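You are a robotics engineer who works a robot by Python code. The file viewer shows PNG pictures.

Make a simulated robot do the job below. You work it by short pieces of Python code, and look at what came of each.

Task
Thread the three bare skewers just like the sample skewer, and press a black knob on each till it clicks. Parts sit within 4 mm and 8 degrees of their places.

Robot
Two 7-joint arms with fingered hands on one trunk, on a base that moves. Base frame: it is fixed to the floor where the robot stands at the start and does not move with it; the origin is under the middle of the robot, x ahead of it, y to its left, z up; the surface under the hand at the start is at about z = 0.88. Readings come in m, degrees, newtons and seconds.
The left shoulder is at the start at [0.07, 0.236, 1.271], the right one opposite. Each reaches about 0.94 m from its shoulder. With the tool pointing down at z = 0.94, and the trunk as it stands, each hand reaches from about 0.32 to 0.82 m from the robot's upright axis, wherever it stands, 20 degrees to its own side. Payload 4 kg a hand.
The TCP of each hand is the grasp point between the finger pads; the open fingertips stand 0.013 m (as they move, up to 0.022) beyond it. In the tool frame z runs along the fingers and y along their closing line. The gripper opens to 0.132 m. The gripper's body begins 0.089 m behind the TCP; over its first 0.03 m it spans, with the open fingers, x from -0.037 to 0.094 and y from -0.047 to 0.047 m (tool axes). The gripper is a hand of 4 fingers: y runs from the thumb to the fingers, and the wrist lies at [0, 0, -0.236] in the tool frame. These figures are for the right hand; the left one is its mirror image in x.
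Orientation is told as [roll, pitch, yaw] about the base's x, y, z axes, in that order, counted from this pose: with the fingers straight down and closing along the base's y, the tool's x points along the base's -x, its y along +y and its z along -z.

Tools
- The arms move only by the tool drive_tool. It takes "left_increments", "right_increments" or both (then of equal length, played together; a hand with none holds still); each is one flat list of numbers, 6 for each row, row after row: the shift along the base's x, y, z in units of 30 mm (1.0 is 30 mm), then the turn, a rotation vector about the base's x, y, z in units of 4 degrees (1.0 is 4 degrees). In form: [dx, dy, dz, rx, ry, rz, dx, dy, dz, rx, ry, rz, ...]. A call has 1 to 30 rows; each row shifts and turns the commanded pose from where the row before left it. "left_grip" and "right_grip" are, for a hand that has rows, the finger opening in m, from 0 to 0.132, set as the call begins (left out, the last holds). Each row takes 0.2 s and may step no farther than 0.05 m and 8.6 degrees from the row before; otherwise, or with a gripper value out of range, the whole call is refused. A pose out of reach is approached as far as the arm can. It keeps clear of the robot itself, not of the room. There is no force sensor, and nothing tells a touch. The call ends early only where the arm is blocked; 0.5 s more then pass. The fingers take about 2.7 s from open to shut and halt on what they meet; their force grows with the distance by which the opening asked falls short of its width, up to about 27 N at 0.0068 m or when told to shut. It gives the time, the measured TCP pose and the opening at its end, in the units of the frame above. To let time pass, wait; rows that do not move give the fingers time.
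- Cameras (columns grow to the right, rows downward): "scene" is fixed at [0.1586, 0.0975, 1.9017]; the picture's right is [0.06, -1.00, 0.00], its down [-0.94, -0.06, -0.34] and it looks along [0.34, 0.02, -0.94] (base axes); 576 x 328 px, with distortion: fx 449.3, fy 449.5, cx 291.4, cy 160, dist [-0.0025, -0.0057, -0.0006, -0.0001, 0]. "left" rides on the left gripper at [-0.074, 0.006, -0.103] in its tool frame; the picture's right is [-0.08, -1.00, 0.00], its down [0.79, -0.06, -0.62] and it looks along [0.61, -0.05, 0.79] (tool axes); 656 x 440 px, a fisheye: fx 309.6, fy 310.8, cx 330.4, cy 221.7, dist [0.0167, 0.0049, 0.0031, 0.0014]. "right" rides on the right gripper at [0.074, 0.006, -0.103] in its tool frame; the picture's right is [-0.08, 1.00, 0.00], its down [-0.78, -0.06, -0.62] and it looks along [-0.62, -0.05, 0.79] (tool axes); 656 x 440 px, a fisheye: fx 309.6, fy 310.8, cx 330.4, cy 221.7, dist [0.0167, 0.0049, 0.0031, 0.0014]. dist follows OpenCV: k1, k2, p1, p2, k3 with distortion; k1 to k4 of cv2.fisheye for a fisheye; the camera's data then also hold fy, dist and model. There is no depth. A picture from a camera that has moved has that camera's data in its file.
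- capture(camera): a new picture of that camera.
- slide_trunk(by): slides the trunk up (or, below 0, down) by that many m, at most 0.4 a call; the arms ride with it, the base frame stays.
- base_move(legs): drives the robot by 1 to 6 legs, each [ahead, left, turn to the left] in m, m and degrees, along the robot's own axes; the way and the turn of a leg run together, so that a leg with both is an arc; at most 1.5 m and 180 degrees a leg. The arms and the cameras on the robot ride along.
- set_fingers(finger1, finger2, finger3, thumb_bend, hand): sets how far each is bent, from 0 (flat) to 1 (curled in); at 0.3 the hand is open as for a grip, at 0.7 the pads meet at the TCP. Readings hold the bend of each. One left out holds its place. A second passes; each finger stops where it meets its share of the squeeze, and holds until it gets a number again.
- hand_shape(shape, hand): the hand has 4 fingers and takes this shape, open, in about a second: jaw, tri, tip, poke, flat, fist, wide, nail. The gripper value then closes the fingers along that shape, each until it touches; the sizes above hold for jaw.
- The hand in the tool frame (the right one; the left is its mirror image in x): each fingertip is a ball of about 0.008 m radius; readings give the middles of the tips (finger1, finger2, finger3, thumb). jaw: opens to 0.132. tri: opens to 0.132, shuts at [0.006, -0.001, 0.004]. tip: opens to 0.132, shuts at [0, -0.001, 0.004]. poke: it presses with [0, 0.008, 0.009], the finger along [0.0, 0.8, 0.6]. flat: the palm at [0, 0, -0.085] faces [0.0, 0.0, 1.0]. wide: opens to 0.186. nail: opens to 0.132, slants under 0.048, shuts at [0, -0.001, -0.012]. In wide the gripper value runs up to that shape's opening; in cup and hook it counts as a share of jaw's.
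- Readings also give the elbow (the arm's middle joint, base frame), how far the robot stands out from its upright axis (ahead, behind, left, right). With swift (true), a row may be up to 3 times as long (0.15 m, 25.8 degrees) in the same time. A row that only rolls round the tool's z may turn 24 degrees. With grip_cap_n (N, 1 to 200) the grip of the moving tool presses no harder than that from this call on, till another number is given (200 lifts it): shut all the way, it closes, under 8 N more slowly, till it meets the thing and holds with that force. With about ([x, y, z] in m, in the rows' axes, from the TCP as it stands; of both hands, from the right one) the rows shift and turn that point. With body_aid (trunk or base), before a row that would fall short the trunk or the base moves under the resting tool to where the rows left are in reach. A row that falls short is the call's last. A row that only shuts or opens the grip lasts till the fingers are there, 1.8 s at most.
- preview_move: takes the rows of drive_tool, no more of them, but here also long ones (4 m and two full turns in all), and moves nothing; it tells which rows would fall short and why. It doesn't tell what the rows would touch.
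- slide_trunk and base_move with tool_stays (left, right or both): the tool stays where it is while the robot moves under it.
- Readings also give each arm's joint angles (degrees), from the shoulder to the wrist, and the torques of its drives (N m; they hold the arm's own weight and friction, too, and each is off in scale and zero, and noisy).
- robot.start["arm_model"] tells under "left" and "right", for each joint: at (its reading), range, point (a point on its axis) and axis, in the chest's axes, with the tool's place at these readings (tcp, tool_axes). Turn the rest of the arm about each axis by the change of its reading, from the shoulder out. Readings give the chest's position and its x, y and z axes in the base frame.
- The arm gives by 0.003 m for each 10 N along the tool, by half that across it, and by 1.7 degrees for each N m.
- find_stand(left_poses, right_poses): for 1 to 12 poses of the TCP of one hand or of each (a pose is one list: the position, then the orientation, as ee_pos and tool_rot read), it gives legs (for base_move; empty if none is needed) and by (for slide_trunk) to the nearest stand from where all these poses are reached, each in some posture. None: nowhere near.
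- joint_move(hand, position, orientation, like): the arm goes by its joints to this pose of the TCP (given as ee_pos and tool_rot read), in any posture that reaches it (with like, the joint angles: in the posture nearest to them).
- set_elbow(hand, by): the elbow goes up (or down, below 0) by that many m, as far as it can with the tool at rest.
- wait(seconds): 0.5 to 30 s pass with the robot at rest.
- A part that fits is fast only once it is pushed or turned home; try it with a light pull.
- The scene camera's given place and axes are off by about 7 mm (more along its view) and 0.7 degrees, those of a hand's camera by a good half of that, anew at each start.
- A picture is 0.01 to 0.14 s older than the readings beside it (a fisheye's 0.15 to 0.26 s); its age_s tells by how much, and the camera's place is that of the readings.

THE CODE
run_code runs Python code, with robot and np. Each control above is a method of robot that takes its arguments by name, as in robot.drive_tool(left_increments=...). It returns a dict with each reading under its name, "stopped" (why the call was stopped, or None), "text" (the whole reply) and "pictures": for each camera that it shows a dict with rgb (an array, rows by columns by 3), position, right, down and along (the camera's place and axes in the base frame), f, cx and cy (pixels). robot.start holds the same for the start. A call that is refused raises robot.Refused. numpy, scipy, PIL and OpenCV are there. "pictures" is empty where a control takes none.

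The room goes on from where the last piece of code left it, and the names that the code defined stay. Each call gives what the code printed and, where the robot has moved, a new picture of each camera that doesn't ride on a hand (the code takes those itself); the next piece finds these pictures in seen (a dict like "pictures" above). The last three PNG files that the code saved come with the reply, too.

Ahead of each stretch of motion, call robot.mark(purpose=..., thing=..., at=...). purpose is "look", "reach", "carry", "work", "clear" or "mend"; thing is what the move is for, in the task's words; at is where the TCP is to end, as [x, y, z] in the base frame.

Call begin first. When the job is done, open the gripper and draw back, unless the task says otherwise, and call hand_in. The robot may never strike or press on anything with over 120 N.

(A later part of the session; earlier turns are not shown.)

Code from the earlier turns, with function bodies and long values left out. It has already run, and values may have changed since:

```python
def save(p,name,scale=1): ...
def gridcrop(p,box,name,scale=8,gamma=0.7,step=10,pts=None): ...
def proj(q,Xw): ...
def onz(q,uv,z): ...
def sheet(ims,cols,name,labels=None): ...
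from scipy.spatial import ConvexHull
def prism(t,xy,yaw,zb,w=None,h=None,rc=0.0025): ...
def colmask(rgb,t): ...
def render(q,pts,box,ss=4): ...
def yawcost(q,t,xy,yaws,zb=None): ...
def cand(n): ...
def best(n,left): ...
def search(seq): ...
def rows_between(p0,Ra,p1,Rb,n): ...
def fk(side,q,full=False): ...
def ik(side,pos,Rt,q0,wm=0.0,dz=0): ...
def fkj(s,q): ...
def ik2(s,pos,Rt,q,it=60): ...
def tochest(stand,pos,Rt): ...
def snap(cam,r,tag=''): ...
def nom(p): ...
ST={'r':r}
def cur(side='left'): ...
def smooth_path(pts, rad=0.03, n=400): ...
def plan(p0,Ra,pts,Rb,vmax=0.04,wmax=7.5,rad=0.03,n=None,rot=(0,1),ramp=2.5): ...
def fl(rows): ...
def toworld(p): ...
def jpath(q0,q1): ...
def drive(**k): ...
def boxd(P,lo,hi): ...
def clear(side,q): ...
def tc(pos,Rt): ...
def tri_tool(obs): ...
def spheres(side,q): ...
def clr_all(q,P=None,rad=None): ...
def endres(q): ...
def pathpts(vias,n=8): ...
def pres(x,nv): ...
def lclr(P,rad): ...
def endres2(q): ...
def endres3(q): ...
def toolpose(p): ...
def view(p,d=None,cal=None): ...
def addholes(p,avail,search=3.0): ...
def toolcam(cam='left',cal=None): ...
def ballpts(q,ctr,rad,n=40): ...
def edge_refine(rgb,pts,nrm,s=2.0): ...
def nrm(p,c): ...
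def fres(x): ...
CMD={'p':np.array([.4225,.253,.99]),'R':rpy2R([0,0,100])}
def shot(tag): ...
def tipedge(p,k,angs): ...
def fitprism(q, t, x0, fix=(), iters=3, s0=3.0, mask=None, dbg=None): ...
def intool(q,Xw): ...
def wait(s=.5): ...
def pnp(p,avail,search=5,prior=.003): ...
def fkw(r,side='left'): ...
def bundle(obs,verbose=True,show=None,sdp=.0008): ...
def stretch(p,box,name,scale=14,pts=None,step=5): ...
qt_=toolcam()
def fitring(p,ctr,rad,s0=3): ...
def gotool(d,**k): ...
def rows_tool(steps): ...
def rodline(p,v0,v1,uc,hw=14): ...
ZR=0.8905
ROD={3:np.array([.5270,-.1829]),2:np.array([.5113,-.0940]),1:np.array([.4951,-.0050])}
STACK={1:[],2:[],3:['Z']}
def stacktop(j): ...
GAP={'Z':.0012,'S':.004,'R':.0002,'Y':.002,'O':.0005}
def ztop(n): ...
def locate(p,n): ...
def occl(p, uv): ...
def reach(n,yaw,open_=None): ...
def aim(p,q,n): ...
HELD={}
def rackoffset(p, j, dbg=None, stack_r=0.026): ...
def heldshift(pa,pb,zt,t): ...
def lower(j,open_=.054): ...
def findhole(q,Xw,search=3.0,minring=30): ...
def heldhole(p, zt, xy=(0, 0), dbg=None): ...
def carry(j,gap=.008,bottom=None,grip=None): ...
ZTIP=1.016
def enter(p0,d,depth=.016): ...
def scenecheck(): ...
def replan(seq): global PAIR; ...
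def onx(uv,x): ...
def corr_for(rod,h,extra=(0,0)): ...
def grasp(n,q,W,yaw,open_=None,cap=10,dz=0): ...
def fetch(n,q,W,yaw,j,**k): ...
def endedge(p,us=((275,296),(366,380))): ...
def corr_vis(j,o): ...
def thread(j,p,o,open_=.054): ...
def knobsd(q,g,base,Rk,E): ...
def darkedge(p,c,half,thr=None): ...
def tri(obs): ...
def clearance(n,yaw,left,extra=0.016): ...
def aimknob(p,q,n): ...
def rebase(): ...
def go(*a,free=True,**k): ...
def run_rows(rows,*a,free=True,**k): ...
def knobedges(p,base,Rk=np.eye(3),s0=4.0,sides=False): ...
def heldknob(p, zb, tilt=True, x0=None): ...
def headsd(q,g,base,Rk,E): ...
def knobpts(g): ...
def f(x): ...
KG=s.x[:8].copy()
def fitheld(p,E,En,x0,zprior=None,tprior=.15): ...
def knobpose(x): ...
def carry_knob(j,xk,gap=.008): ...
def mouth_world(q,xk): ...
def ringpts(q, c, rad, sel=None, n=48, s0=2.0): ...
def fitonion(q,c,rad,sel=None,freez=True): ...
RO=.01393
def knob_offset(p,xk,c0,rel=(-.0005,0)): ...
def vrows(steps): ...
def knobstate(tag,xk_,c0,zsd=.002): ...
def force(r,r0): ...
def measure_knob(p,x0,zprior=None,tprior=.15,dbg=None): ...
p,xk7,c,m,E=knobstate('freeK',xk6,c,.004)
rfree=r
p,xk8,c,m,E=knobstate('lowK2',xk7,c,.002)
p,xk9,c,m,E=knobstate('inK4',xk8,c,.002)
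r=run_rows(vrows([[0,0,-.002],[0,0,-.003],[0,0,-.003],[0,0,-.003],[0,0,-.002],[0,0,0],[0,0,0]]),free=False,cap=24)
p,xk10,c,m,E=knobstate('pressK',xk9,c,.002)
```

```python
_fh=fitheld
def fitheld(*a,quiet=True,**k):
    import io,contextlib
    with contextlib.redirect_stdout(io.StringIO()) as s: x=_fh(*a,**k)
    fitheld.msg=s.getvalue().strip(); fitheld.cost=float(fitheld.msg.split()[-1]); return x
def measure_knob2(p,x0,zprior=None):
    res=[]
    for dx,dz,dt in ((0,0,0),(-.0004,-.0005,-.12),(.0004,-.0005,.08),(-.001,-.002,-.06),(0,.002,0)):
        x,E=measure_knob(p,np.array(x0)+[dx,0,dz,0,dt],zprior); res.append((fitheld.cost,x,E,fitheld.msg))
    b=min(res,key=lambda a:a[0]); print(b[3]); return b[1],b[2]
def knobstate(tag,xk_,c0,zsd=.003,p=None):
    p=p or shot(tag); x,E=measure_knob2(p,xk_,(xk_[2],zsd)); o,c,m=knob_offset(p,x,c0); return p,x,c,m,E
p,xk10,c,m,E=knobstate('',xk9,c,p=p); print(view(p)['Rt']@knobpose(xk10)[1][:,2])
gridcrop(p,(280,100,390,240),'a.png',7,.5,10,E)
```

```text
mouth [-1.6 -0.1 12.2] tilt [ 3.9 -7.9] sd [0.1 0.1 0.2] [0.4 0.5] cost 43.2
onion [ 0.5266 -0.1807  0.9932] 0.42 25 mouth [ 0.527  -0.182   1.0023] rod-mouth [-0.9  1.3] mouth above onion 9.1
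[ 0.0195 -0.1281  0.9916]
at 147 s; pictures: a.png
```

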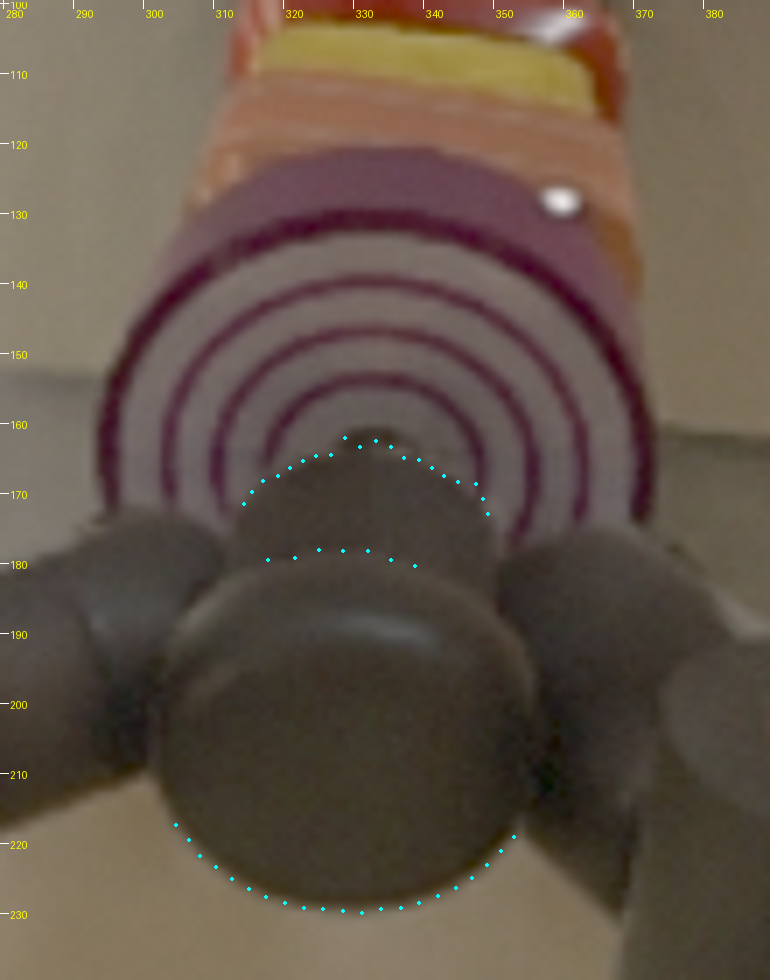

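```python
r=run_rows(vrows([[-.0003,.0008,-.001],[-.0002,.0007,-.0015],[0,0,-.0015],[0,0,0],[0,0,0]]),free=False); print(force(r,rfree),r['left_fingertips'])
pprev=p
p,xk11,c,m,E=knobstate('pressK2',xk10,c); print(view(p)['Rt']@knobpose(xk11)[1][:,2])
sheet([np.array(gridcrop(x,(285,110,380,240),None,7,.5,10)) for x in (pprev,p)],2,'a.png')
```

```text
t=148.4 n=5 ee=[0.5287, -0.184, 1.0142] err=[ 1.2 -1.7  9.3] rot=[-0.1 -0.4  0.2] w=0.0145 tq=[14.14, -0.4, 4.08, 0.23, -0.12, -0.19, 0.02]
[-1.1155 -0.7285 18.1476] [[-0.0234, 0.076, 0.0035], [-0.0004, 0.0134, 0.0046], [0.0235, 0.0771, 0.0043], [0.0, -0.0135, 0.0015]]
mouth [-0.9  0.  12.6] tilt [ 3.6 -8.8] sd [0.2 0.1 0.2] [0.5 0.6] cost 81.1
onion [ 0.5271 -0.181   0.9941] 0.09 24 mouth [ 0.527  -0.183   1.0011] rod-mouth [-0.5  2. ] mouth above onion 7.0
[ 0.0242 -0.1425  0.9895]
at 148 s; pictures: scene, a.png
```

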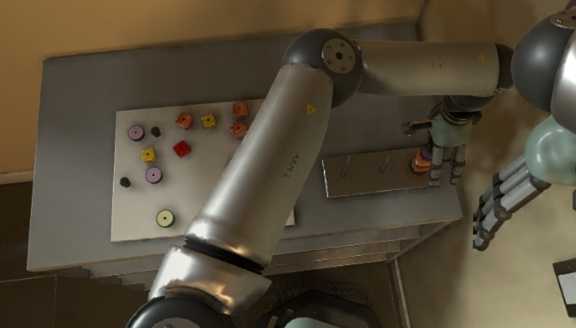

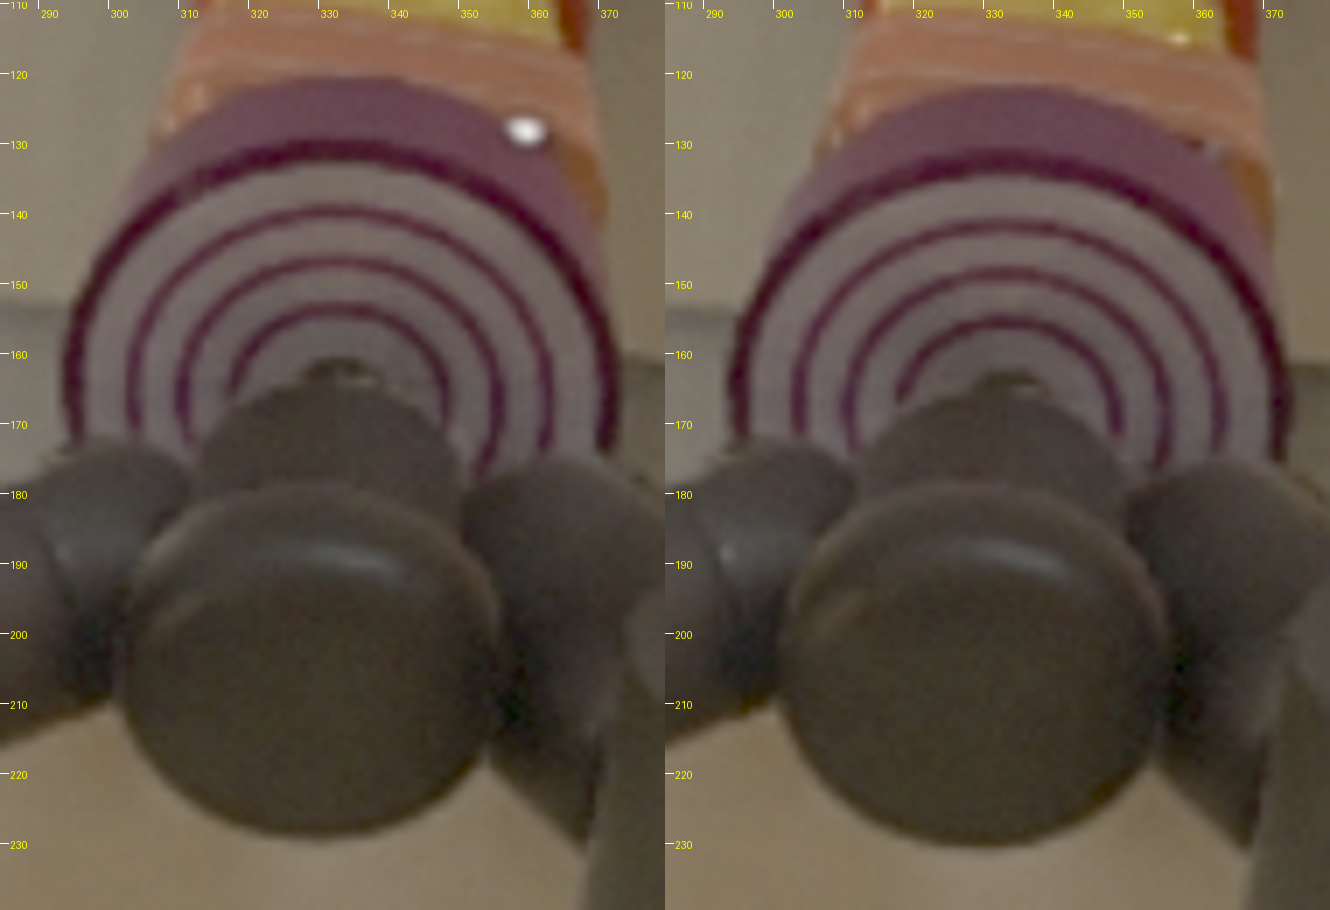

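```python
r=run_rows(vrows([[0,0,.004],[0,0,.004],[0,0,.003],[0,0,.0015],[0,0,0],[0,0,0]]),free=False); print(force(r,rfree),r['left_fingertips'])
pprev=p
p,xk12,c,m,E=knobstate('pullK',xk11,c); print(view(p)['Rt']@knobpose(xk12)[1][:,2])
sheet([np.array(gridcrop(x,(285,110,380,240),None,7,.5,10)) for x in (pprev,p)],2,'a.png')
```

```text
t=149.7 n=6 ee=[0.5274, -0.1844, 1.0153] err=[-0.1 -2.1 -2.1] rot=[ 0.1 -0.1  0.2] w=0.0142 tq=[24.21, 1.33, 10.76, -1.08, -0.48, 0.06, 0.02]
[-1.0228 -2.067  -5.2057] [[-0.0234, 0.076, 0.0035], [-0.0005, 0.0138, 0.0036], [0.0235, 0.0771, 0.0043], [-0.0014, -0.014, 0.0019]]
mouth [-0.4 -0.7 16.1] tilt [  4.6 -10.1] sd [0.1 0.1 0.2] [0.4 0.6] cost 37.7
onion [ 0.5273 -0.1816  0.9931] 0.03 25 mouth [ 0.5274 -0.1839  0.9995] rod-mouth [-0.6  2.3] mouth above onion 6.4
[ 0.0155 -0.1705  0.9852]
at 150 s; pictures: scene, a.png
```

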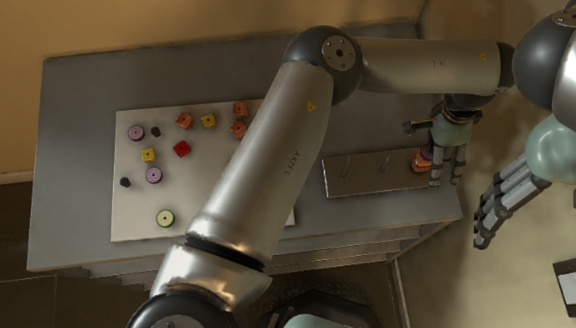

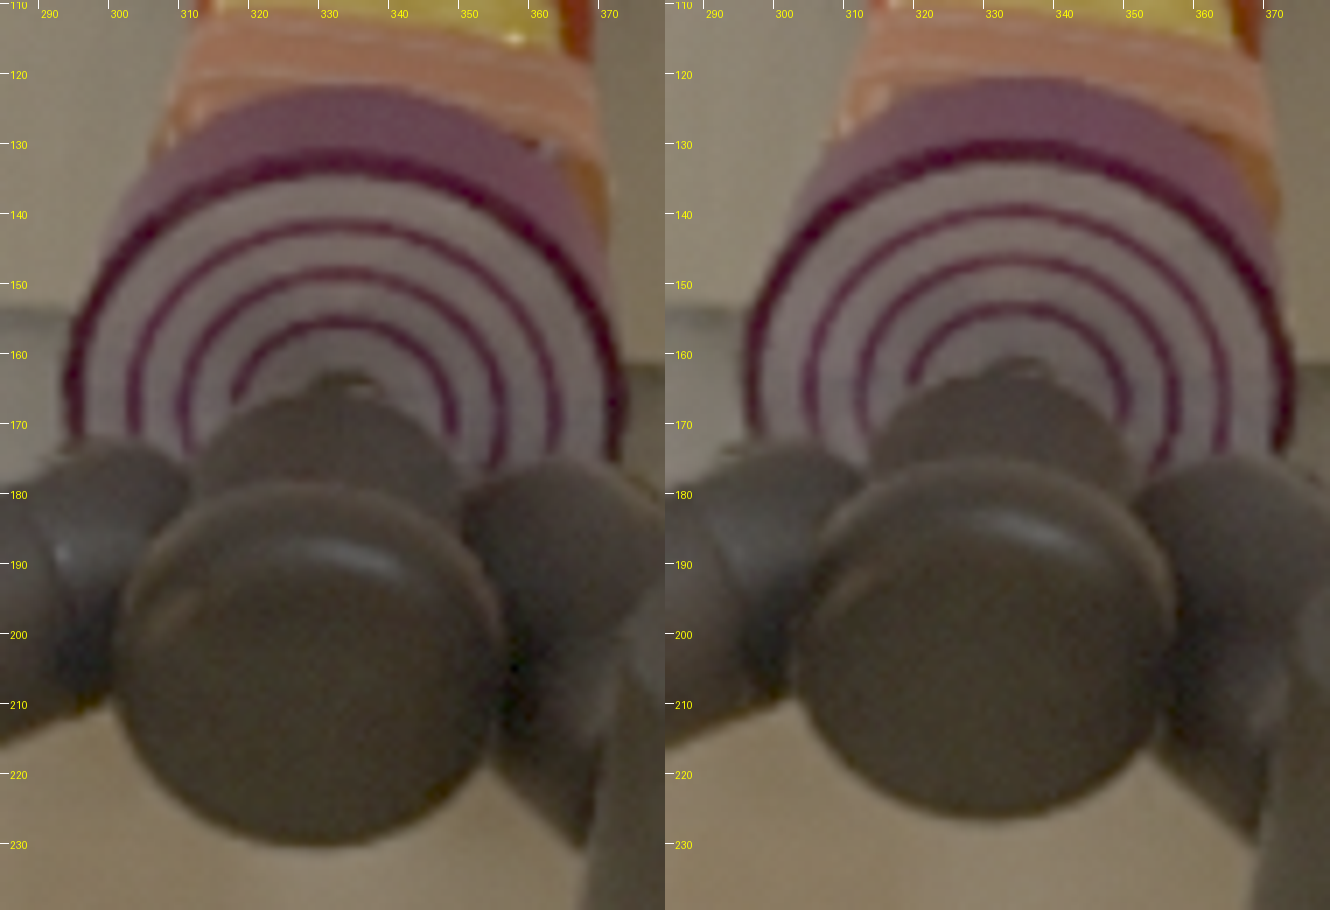

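```python
robot.mark(purpose='clear',thing='black knob',at=[.527,-.183,1.058])
r=run_rows(vrows([[0,0,-.002]]),grip=.054,free=False,check=False,cap=10)
r=wait(); STACK[3].append('K')
p=shot('relK'); gridcrop(p,(270,100,400,250),'a.png',7,.5,10)
```

```text
t=150.4 n=1 ee=[0.5288, -0.1834, 1.017] err=[ 1.3 -1.1  1.6] rot=[-0.  -0.1  0.2] w=0.0159 tq=[22.53, 1.42, 9.64, -0.25, -0.34, 0.32, 0.01]
wait t=151.0 ee=[0.5271, -0.1816, 1.0168] err=[-0.4  0.7  1.4] rot=[ 0.1 -0.2  0.2] w=0.0455 q=[92.7, -1.0, -113.1, 68.5, -68.5, 14.3, 5.4]
at 151 s; pictures: scene, a.png
```

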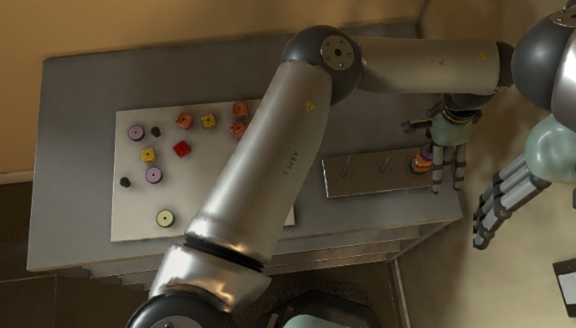

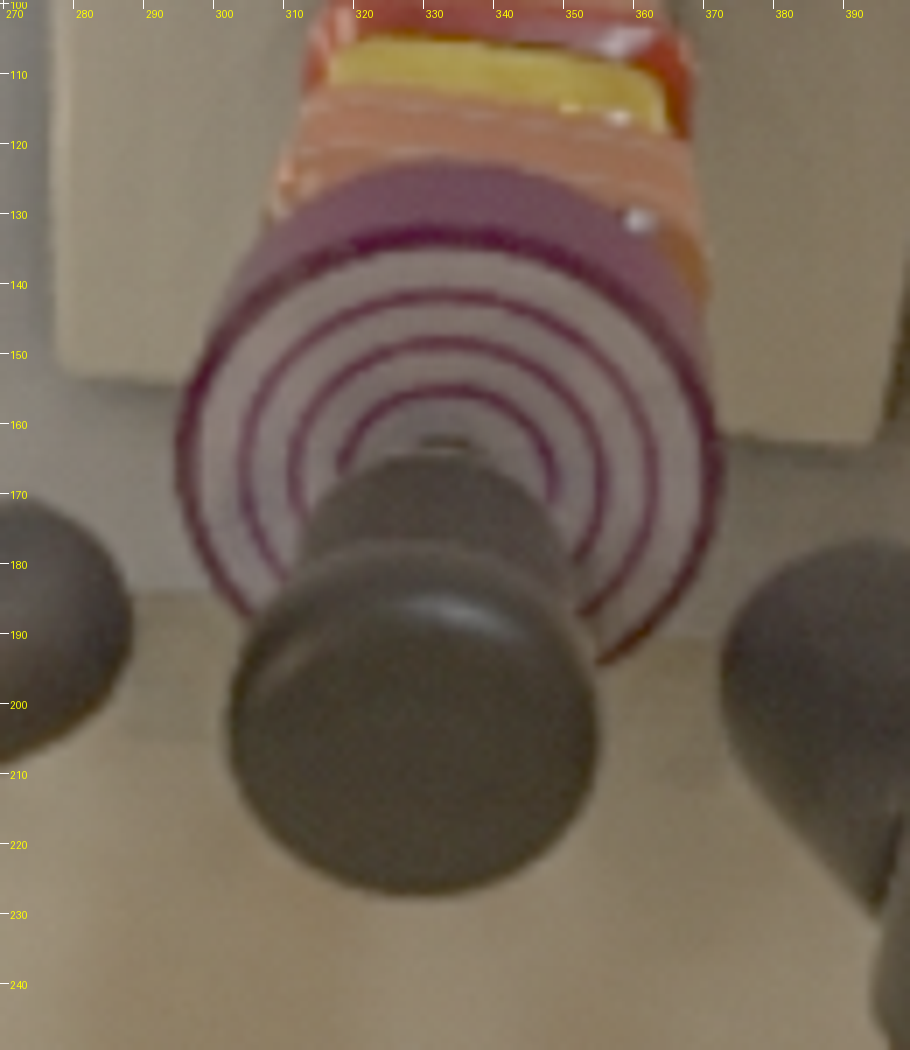

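```python
def freeknob(p,x0,c0):
    q=view(p); x=np.array(x0,float)
    for s0 in (4,2,1.5):
        b,Rk=knobpose(x); uvs=[proj(qt_,P_@Rk.T+b) for P_ in knobpts(KG)]; L=[]
        for k,uv in enumerate(uvs):
            h=uv[ConvexHull(uv).vertices]; hh=np.r_[h,h[:1]]; s=np.r_[0,np.cumsum(np.linalg.norm(np.diff(hh,axis=0),axis=1))]; ss=np.linspace(0,s[-1],60,endpoint=False)
            f=lambda a:np.stack([np.interp(a%s[-1],s,hh[:,i]) for i in (0,1)],1)
            pts=f(ss); tg=f(ss+1)-f(ss-1); n_=np.c_[tg[:,1],-tg[:,0]]; n_/=np.linalg.norm(n_,axis=1,keepdims=True)
            sel=(n_[:,1]<-.2)&(np.abs(n_[:,0])>.3) if k==0 else n_[:,1]>-.35
            L.append(edge_refine(p['rgb'],pts[sel],n_[sel],s0))
        E=np.concatenate(L); x=fitheld(p,E,None,x,None,.3)
    print(fitheld.msg); o,c,m=knob_offset(p,x,c0); ax=q['Rt']@knobpose(x)[1][:,2]; print('lean deg',np.degrees(ax[:2]).round(1),'top',m+ax*KG[3]); return x,c,m,E
xf,c,m,E=freeknob(p,[0,0,.0145,.06,-.02],c)
gridcrop(p,(280,130,390,240),'b.png',7,.5,10,E)
ROD[3]=np.array([.5274,-.1820])
r=ST['r']; CMD['p']=np.array(r['left_ee_pos'])
p,q=reach('Z1',100); W=aim(p,q,'Z1'); save(p,'a.png',2)
```

```text
mouth [-0.2  0.1 13. ] tilt [3.6 1.6] sd [0.1 0.1 0.2] [0.2 0.5] cost 28.9
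onion [ 0.527  -0.1808  0.9932] 0.06 25 mouth [ 0.5268 -0.1817  1.004 ] rod-mouth [-0.3  0.9] mouth above onion 10.9
lean deg [-0.2  1.8] top [ 0.5267 -0.181   1.0257]
t=155.5 n=18 ee=[0.5023, 0.2492, 0.9328] err=[-0.9  0.  -1.2] rot=[-0.1  0.3 -0.3] w=0.0539 q=[90.4, 63.5, -124.3, 107.1, -57.2, -9.2, -25.3]
pnp [0.7 1.  1. ] ['R3', 'S2', 'Y1', 'Z1'] 0.26
Z1 seen [0.5032 0.2491 0.9021] moved [ 0. -0.  0.] tool [ 0.0011 -0.0002  0.0319]
at 156 s; pictures: scene, b.png, a.png
```

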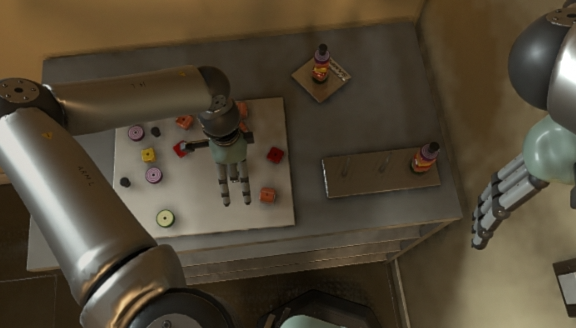

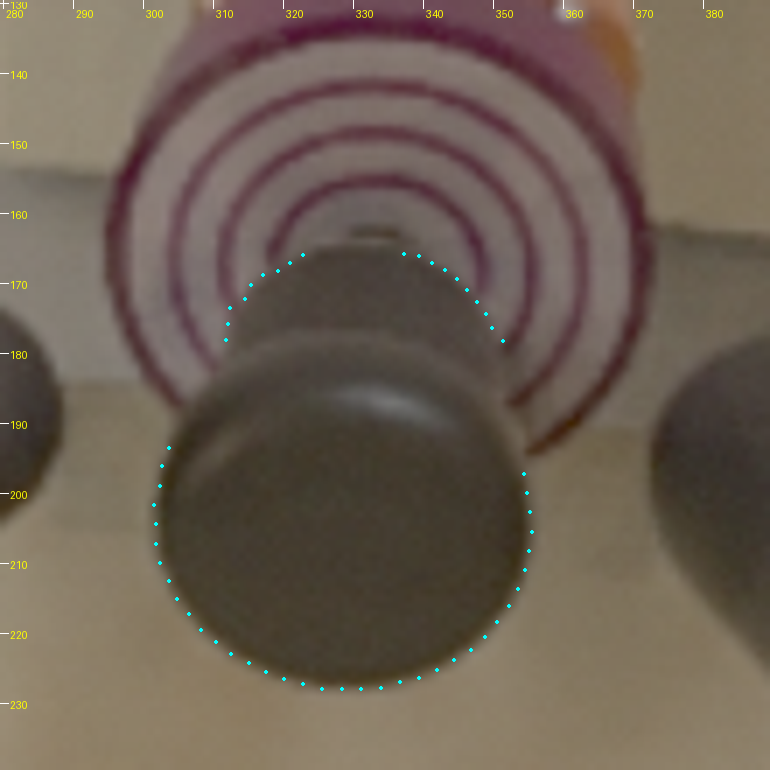

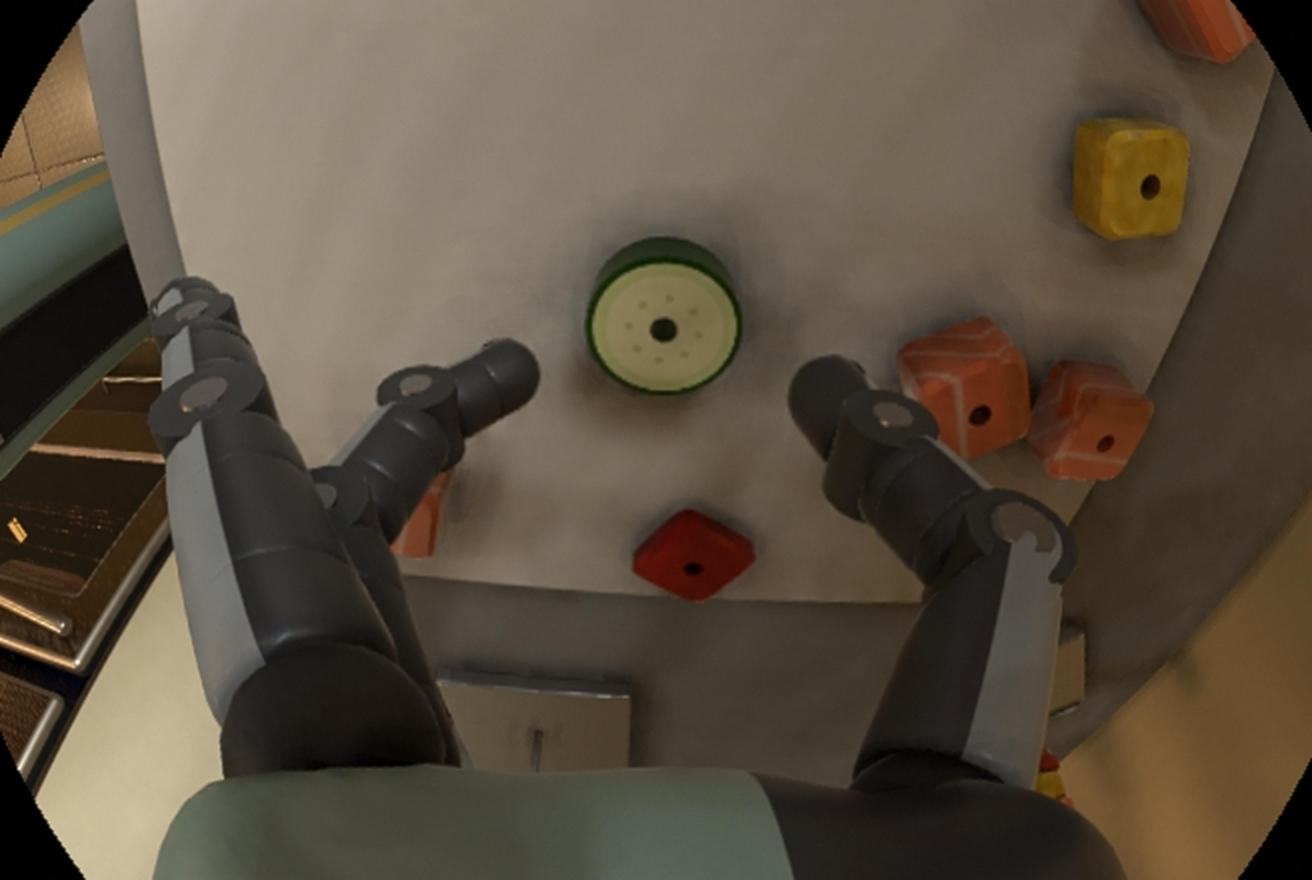

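```python
ROD[2]=np.array([.5113,-.0931]); ROD[1]=np.array([.4951,-.0044]); GAP['Z']=.0006; GAP['R']=-.0003; GAP['O']=0.0
p,q,rod=fetch('Z1',q,W,100,2)
stretch(p,(300,80,365,150),'b.png',12,proj(q,[[*ROD[2],z] for z in (ZR,.92,.95)])); save(p,'c.png',2)
```

```text
t=157.0 n=5 ee=[0.5034, 0.2489, 0.9025] err=[0.8 0.1 0.6] rot=[-0.1  0.3 -0.3] w=0.0542 q=[83.0, 62.1, -120.4, 103.1, -54.8, -10.9, -27.8]
t=157.7 n=1 ee=[0.5036, 0.2484, 0.9027] err=[ 0.7 -0.4  0.6] rot=[-0.1  0.1 -0.3] w=0.0446 tq=[12.96, 1.34, 7.55, 3.23, 0.04, 0.25, 0.01]
wait t=158.2 ee=[0.5029, 0.2474, 0.9034] err=[-0.  -1.4  1.3] rot=[-0.1 -0.  -0.3] w=0.0359 q=[83.0, 62.2, -120.3, 103.3, -54.7, -11.2, -27.7]
pnp [-0.2 -0.1  0.1] ['R3', 'S2', 'Y1'] 0.21 miss [ 0.5 -1.2  0.9]
hole in tool [-1.2 -0.8  0.8]
t=162.5 n=18 ee=[0.5108, -0.096, 1.0371] err=[ 0.1 -1.6 -1.7] rot=[-0.1  0.2 -0.3] w=0.0356 q=[96.9, 14.2, -112.2, 92.9, -69.1, 5.7, 12.2]
rod by readings [-2.5 -0.6 20.9] rack edges [(-0.5, 44), None, (1.16, 38)] bend [0.15, 0.6, 0.2, 0.59]
hole [-1.2 -0.8  0.8] was [-1.2 -0.8  0.8] offset [-1.3 -0.6]
at 163 s; pictures: scene, a.png, b.png, c.png
```

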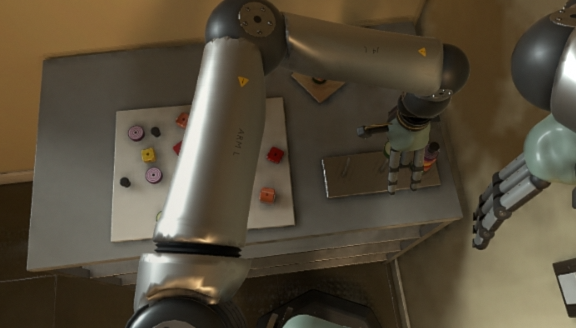

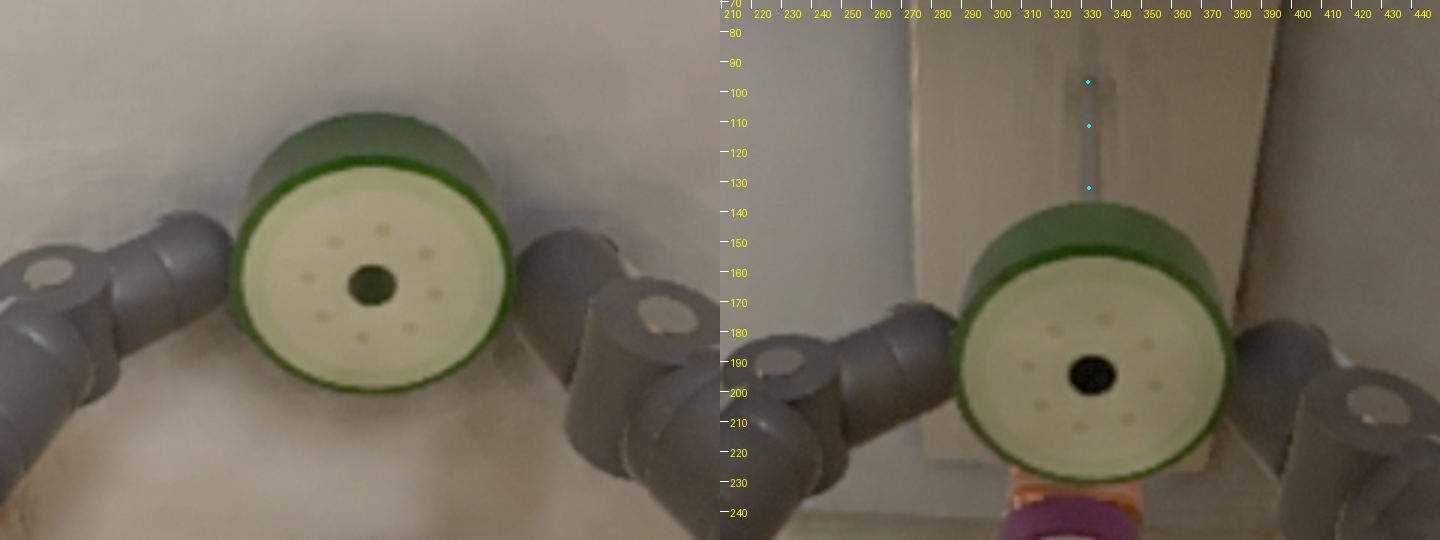

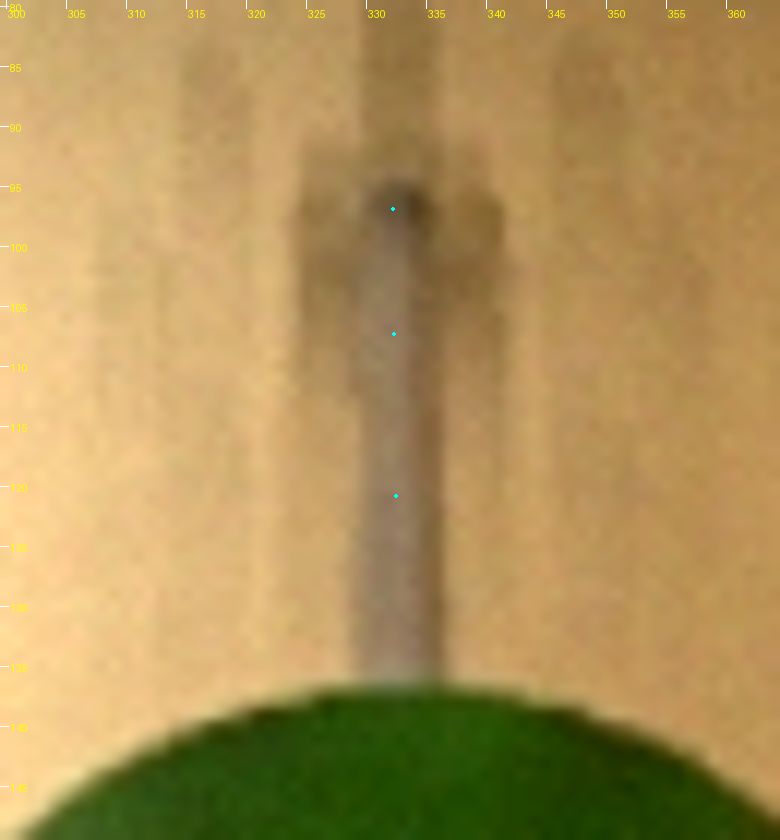

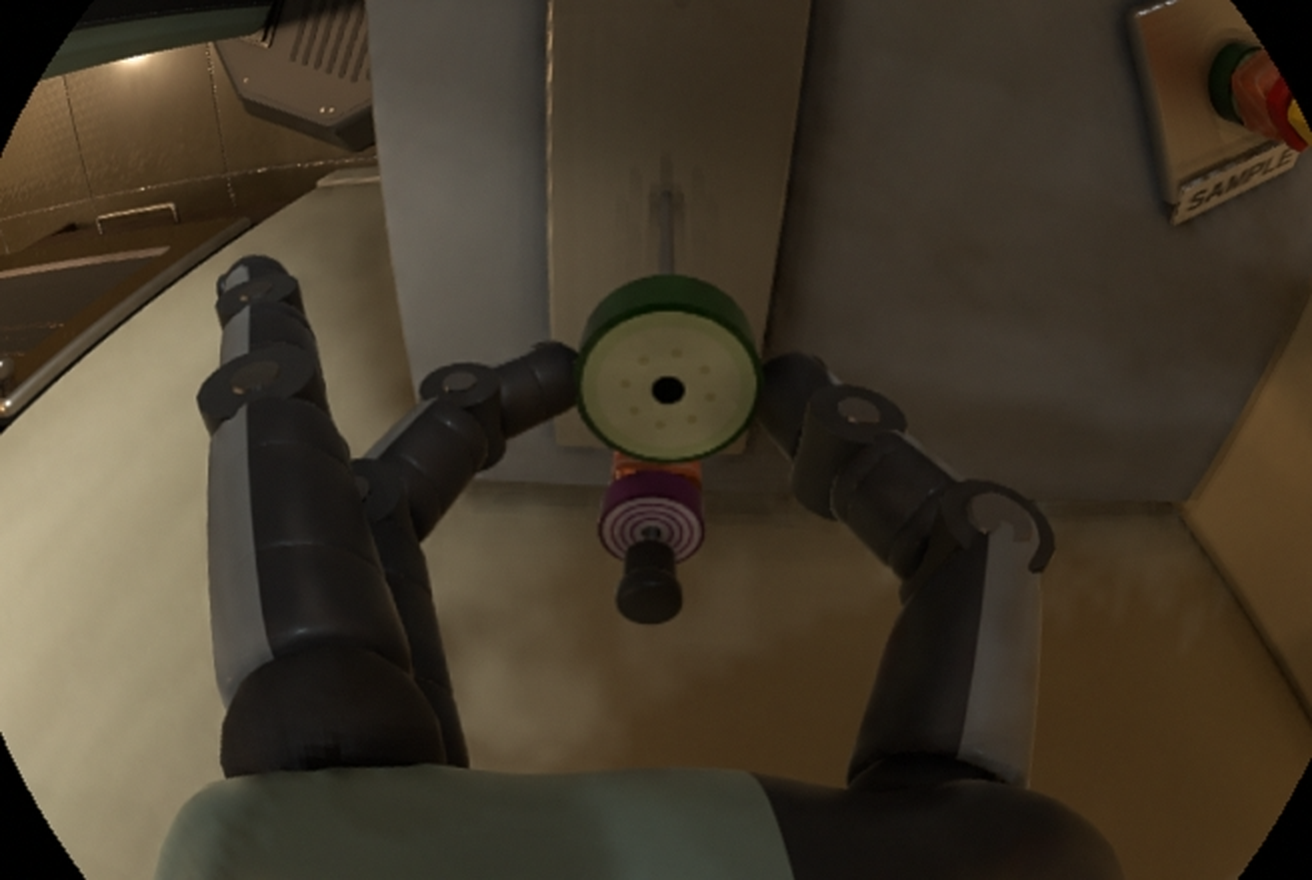

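```python
def landmark(p,j):
    q=view(p); c0=np.r_[ROD[j+1]+[.0005,.0008],.9932]; u0=proj(q,c0)[0]
    sel=lambda a:a[1]>240 and not(abs(a[0]-u0[0])<17 and a[1]>u0[1])
    c,_,e,k=fitonion(q,c0,RO,sel=sel); return c,e,k
c3,e,k=landmark(p,2); ft=onz(q,(332.6,97.2),ZR); print(c3,e,k,ft,endedge(p))
REL={2:ft[:2]+[0,.0005]-c3[:2]}; print(REL)
p2=thread(2,p,(-.0014,-.0001))
p,q=reach('S3',39,open_=.047); W=aim(p,q,'S3'); save(p,'b.png',1.5)
```

```text
[ 0.5277 -0.1809  0.993 ] 0.81 31 [ 0.5117 -0.0933  0.8905] (np.float64(-0.44), np.float64(-3.32))
{2: array([-0.016 ,  0.0881])}
seen [-1.4 -0.1] by command [-0.6 -0.1] correction [-1.1 -0.1]
t=163.9 n=6 ee=[0.5119, -0.0945, 1.0211] err=[ 1.2 -0.5 -1. ] rot=[-0.1  0.2 -0.3] w=0.0356 tq=[20.31, -0.51, 10.34, 0.2, -0.04, -0.2, 0.11]
shift in hand px [0 0] 0.91
t=165.8 n=8 ee=[0.5105, -0.094, 0.939] err=[-0.2  0.5  0.5] rot=[-0.1  0.2 -0.3] w=0.0356 q=[87.7, 10.9, -118.4, 84.3, -61.0, 0.6, 8.0]
t=167.5 n=1 ee=[0.5107, -0.0941, 0.9395] err=[0.1 0.2 0.8] rot=[-0.2  0.2 -0.3] w=0.0529 tq=[20.59, -1.66, 10.14, 0.77, 0.14, 0.17, -0.05]
t=171.8 n=20 ee=[0.5923, 0.2539, 0.9329] err=[-0.5  1.7 -1.1] rot=[ 0.1 -0.   0. ] w=0.0483 q=[89.6, 54.5, -122.6, 88.2, -57.1, 0.5, -93.0]
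pnp [0.7 0.8 0.8] ['R2', 'R3', 'S2', 'S3', 'S6', 'Y1', 'Z3'] 2.15
S3 seen [0.593  0.2524 0.9119] moved [0.2 0.2 0. ] tool [ 0.0012 -0.0008  0.0219]
yaw 37.0 39.0
at 172 s; pictures: scene, a.png, b.png
```

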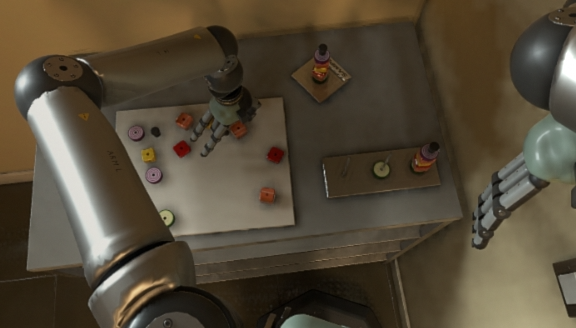

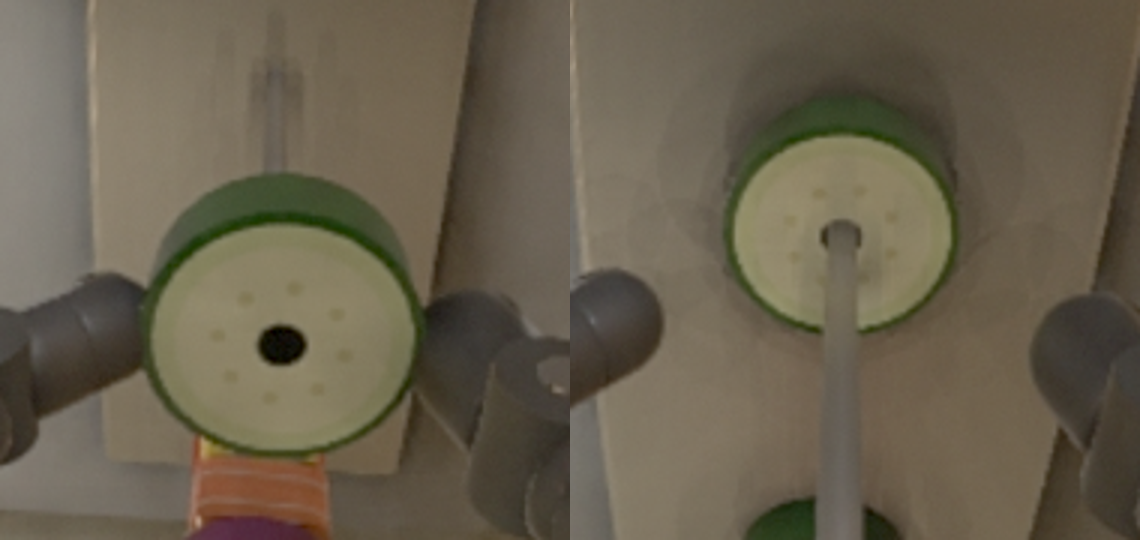

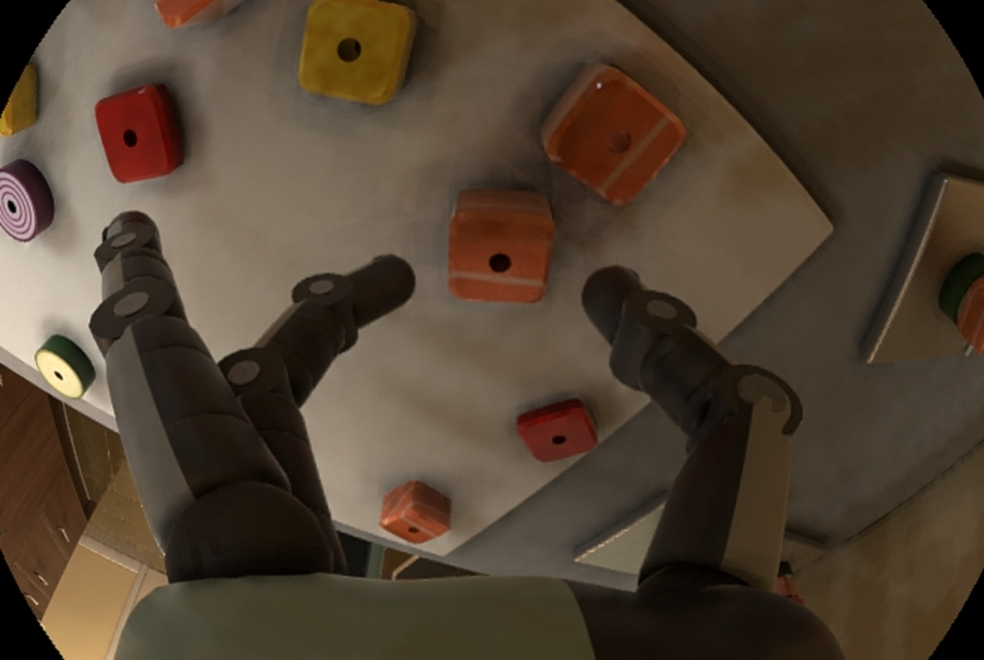

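```python
ROD[2]=np.array([.5115,-.0929])
def seen_offset(j,p,rod):
    q=view(p); c,e,k=landmark(p,j); rl=intool(q,np.r_[c[:2]+REL[j],ZTIP]); o=(.6*rl+.4*rod-HELD['h2'])[:2]
    print('landmark',c,e,k,'rod by landmark',(rl*1000).round(1),'by rack/readings',(rod*1000).round(1),'offset',(o*1000).round(1))
    assert np.linalg.norm((rl-rod)[:2])<.0025
    return o
p,q,rod=fetch('S3',q,W,38,2); o=seen_offset(2,p,rod)
```

```text
t=173.6 n=4 ee=[0.5911, 0.2515, 0.9062] err=[-1.4 -1.1  0.8] rot=[-0.  -0.1  0.1] w=0.0483 q=[86.2, 52.8, -122.9, 85.3, -54.0, 0.3, -94.5]
t=175.3 n=1 ee=[0.5915, 0.2512, 0.9059] err=[-0.4 -1.   0.2] rot=[ 0.1 -0.1  0.1] w=0.0287 tq=[17.37, 0.1, 9.22, 0.83, 0.1, 0.02, -0.03]
wait t=175.8 ee=[0.5914, 0.2512, 0.9059] err=[-0.5 -1.   0.2] rot=[-0.  -0.1  0.1] w=0.0284 q=[86.1, 52.7, -122.9, 85.2, -53.9, 0.3, -94.5]
pnp [-0.3  0.4 -0. ] ['R2', 'R3', 'S2', 'Y1'] 0.38 miss [-0.8 -0.8  0.6]
hole in tool [-1.2 -0.6 -6.1]
t=180.9 n=21 ee=[0.5113, -0.095, 1.0427] err=[ 0.2 -0.9  0.8] rot=[ 0.1 -0.1 -0.3] w=0.0281 q=[98.1, 14.0, -112.9, 93.5, -68.8, 6.3, 12.9]
rod by readings [-1.9 -0.5 26.8] rack edges [(-0.04, 46), None, (0.8, 35)] bend [0.26, 0.62, 0.26, 0.61]
hole [-1.1 -0.6 -6.1] was [-1.2 -0.6 -6.1] offset [-0.8 -0.4]
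landmark [ 0.5272 -0.1807  0.9935] 0.79 31 rod by landmark [-2.2 -0.3 26.8] by rack/readings [-1.9 -1.  26.8] offset [-1.  0.]
at 181 s; pictures: scene, a.png
```

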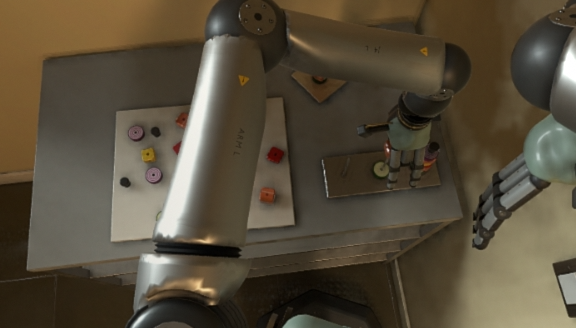

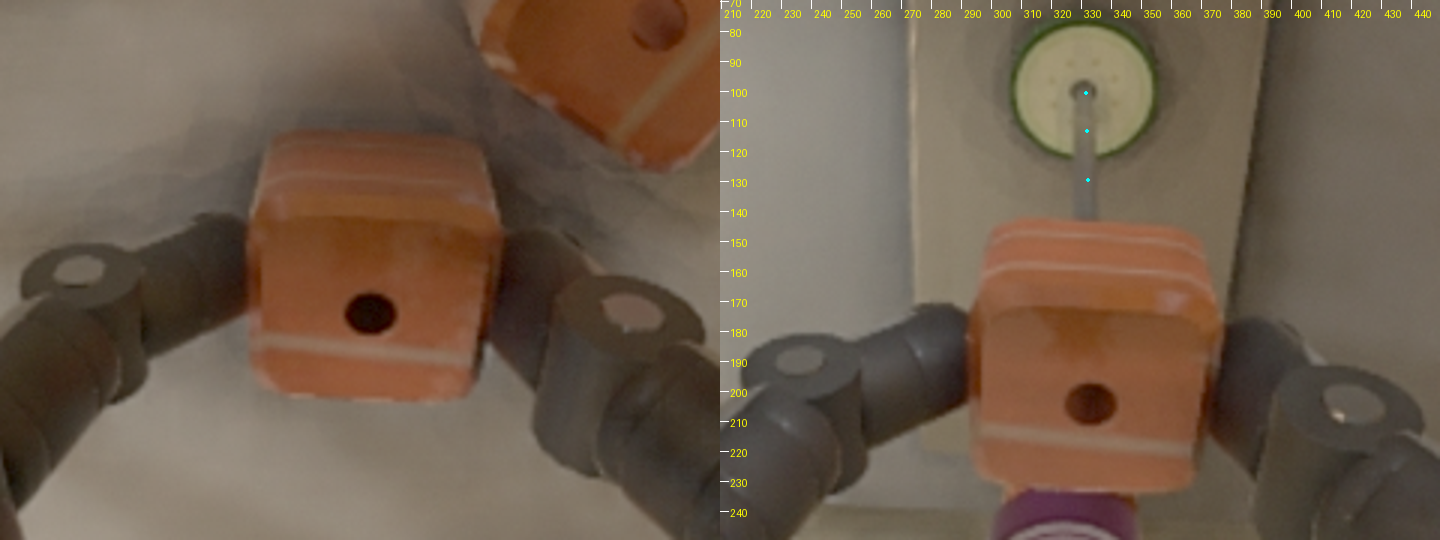

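```python
p2=thread(2,p,o,open_=.05)
p,q=reach('R2',134); W=aim(p,q,'R2'); save(p,'b.png',1.5)
```

```text
seen [-1.  0.] by command [-0.4  0. ] correction [-0.7  0. ]
t=182.4 n=6 ee=[0.5123, -0.095, 1.0254] err=[ 1.2 -1.2 -0.8] rot=[ 0.1 -0.2 -0.3] w=0.0281 tq=[20.51, -1.25, 10.84, 0.95, 0.14, 0.04, 0.07]
shift in hand px [0 0] 0.88
t=184.4 n=8 ee=[0.51, -0.0936, 0.9376] err=[-1.1  0.5 -0.9] rot=[ 0.1 -0.1 -0.3] w=0.028 q=[88.2, 10.4, -119.4, 84.7, -60.3, 0.7, 8.7]
t=186.2 n=1 ee=[0.51, -0.0936, 0.938] err=[-0.7  0.3 -0.1] rot=[ 0.1 -0.2 -0.3] w=0.0478 tq=[20.44, -2.02, 10.41, 0.63, 0.15, 0.1, 0.1]
t=191.1 n=21 ee=[0.5388, 0.3872, 0.9336] err=[ 0.4  1.8 -0.4] rot=[-0.1  0.1 -0.2] w=0.0479 q=[89.1, 74.0, -121.6, 91.4, -57.5, -1.0, -14.8]
pnp [ 0.8 -0.3 -0. ] ['O1', 'R2', 'Y1', 'Y2'] 0.58
R2 seen [0.5382 0.3857 0.898 ] moved [-0.2  0.3  0. ] tool [-0.0003  0.0015  0.0353]
yaw 44.0 44.0
at 191 s; pictures: scene, a.png, b.png
```

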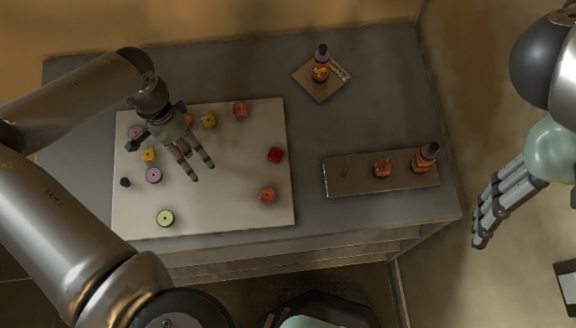

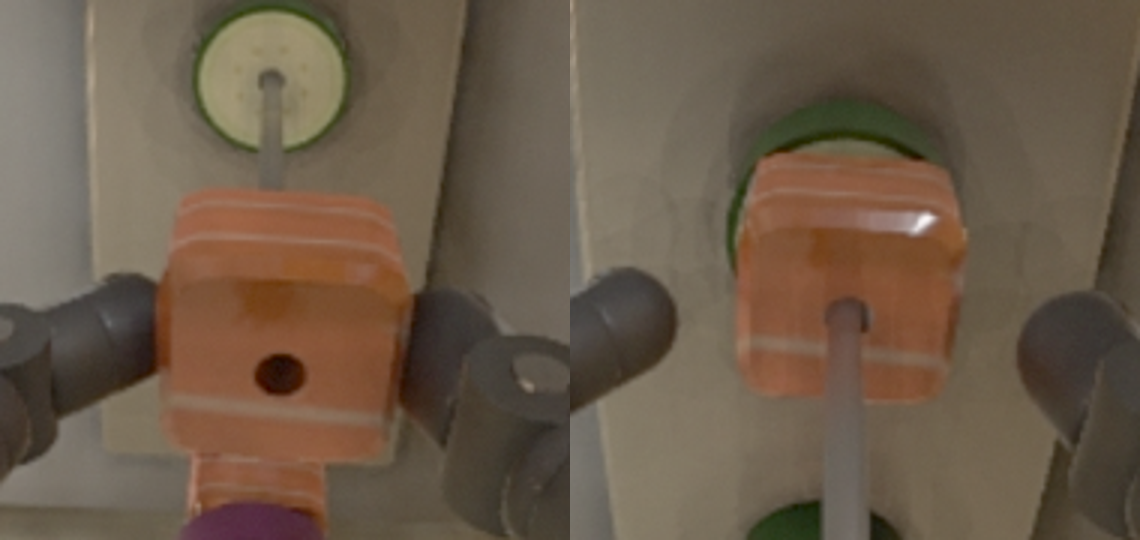

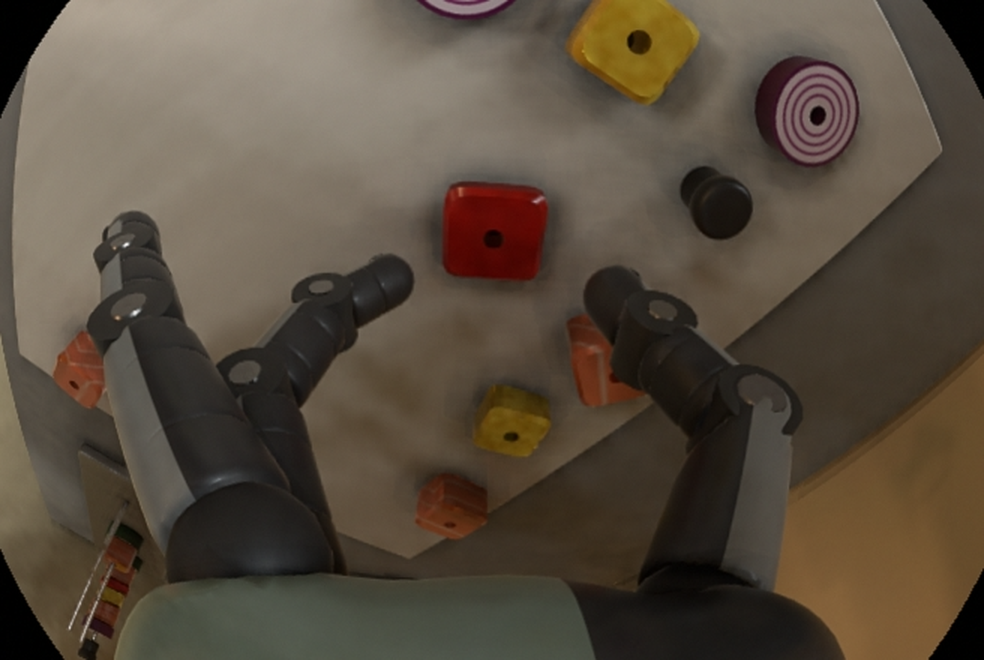

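```python
p,q,rod=fetch('R2',q,W,133.5,2); o=seen_offset(2,p,rod)
```

```text
t=192.6 n=5 ee=[0.5388, 0.3837, 0.9031] err=[ 1.2 -1.5  1.8] rot=[-0.1  0.4 -0.1] w=0.0481 q=[84.4, 71.2, -122.1, 88.5, -52.6, -0.8, -15.0]
t=193.3 n=1 ee=[0.5379, 0.3844, 0.9032] err=[-0.2 -0.2  1.2] rot=[ 0.   0.3 -0.1] w=0.0365 tq=[12.03, 1.72, 8.08, 1.84, -0.06, 0.32, -0.03]
wait t=193.9 ee=[0.5377, 0.3844, 0.9033] err=[-0.4 -0.2  1.3] rot=[ 0.   0.3 -0.1] w=0.0304 q=[84.5, 71.3, -122.1, 88.5, -52.6, -0.9, -15.1]
pnp [-0.2 -0.7  0.5] ['O1', 'S1', 'Y1', 'Y2'] 0.62 miss [ 0.5 -1.9  2.2]
hole in tool [-1.8 -1.3  5.2]
t=198.9 n=21 ee=[0.5106, -0.0954, 1.0385] err=[ 0.1 -0.5 -0.7] rot=[-0.1 -0.   0. ] w=0.0297 q=[99.1, 13.3, -115.2, 93.6, -66.3, 7.2, 13.9]
rod by readings [-2.6 -1.2 22.6] rack edges [(-0.07, 45), None, (0.36, 37)] bend [0.26, 0.62, 0.26, 0.6]
hole [-1.  -1.3  5.2] was [-1.8 -1.3  5.2] offset [-1.6 -0.1]
landmark [ 0.53   -0.1916  0.9838] 3.56 23 rod by landmark [ 8.2 -1.9 22.6] by rack/readings [-2.6 -1.4 22.6] offset [ 4.9 -0.4]
Traceback (most recent call last):
  File "code96", line 2, in <module>
    p,q,rod=fetch('R2',q,W,133.5,2); o=seen_offset(2,p,rod)
                                       ~~~~~~~~~~~^^^^^^^^^
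  File "code94", line 6, in seen_offset
    assert np.linalg.norm((rl-rod)[:2])<.0025
           ^^^^^^^^^^^^^^^^^^^^^^^^^^^^^^^^^^
AssertionError
at 199 s; pictures: scene, a.png
```

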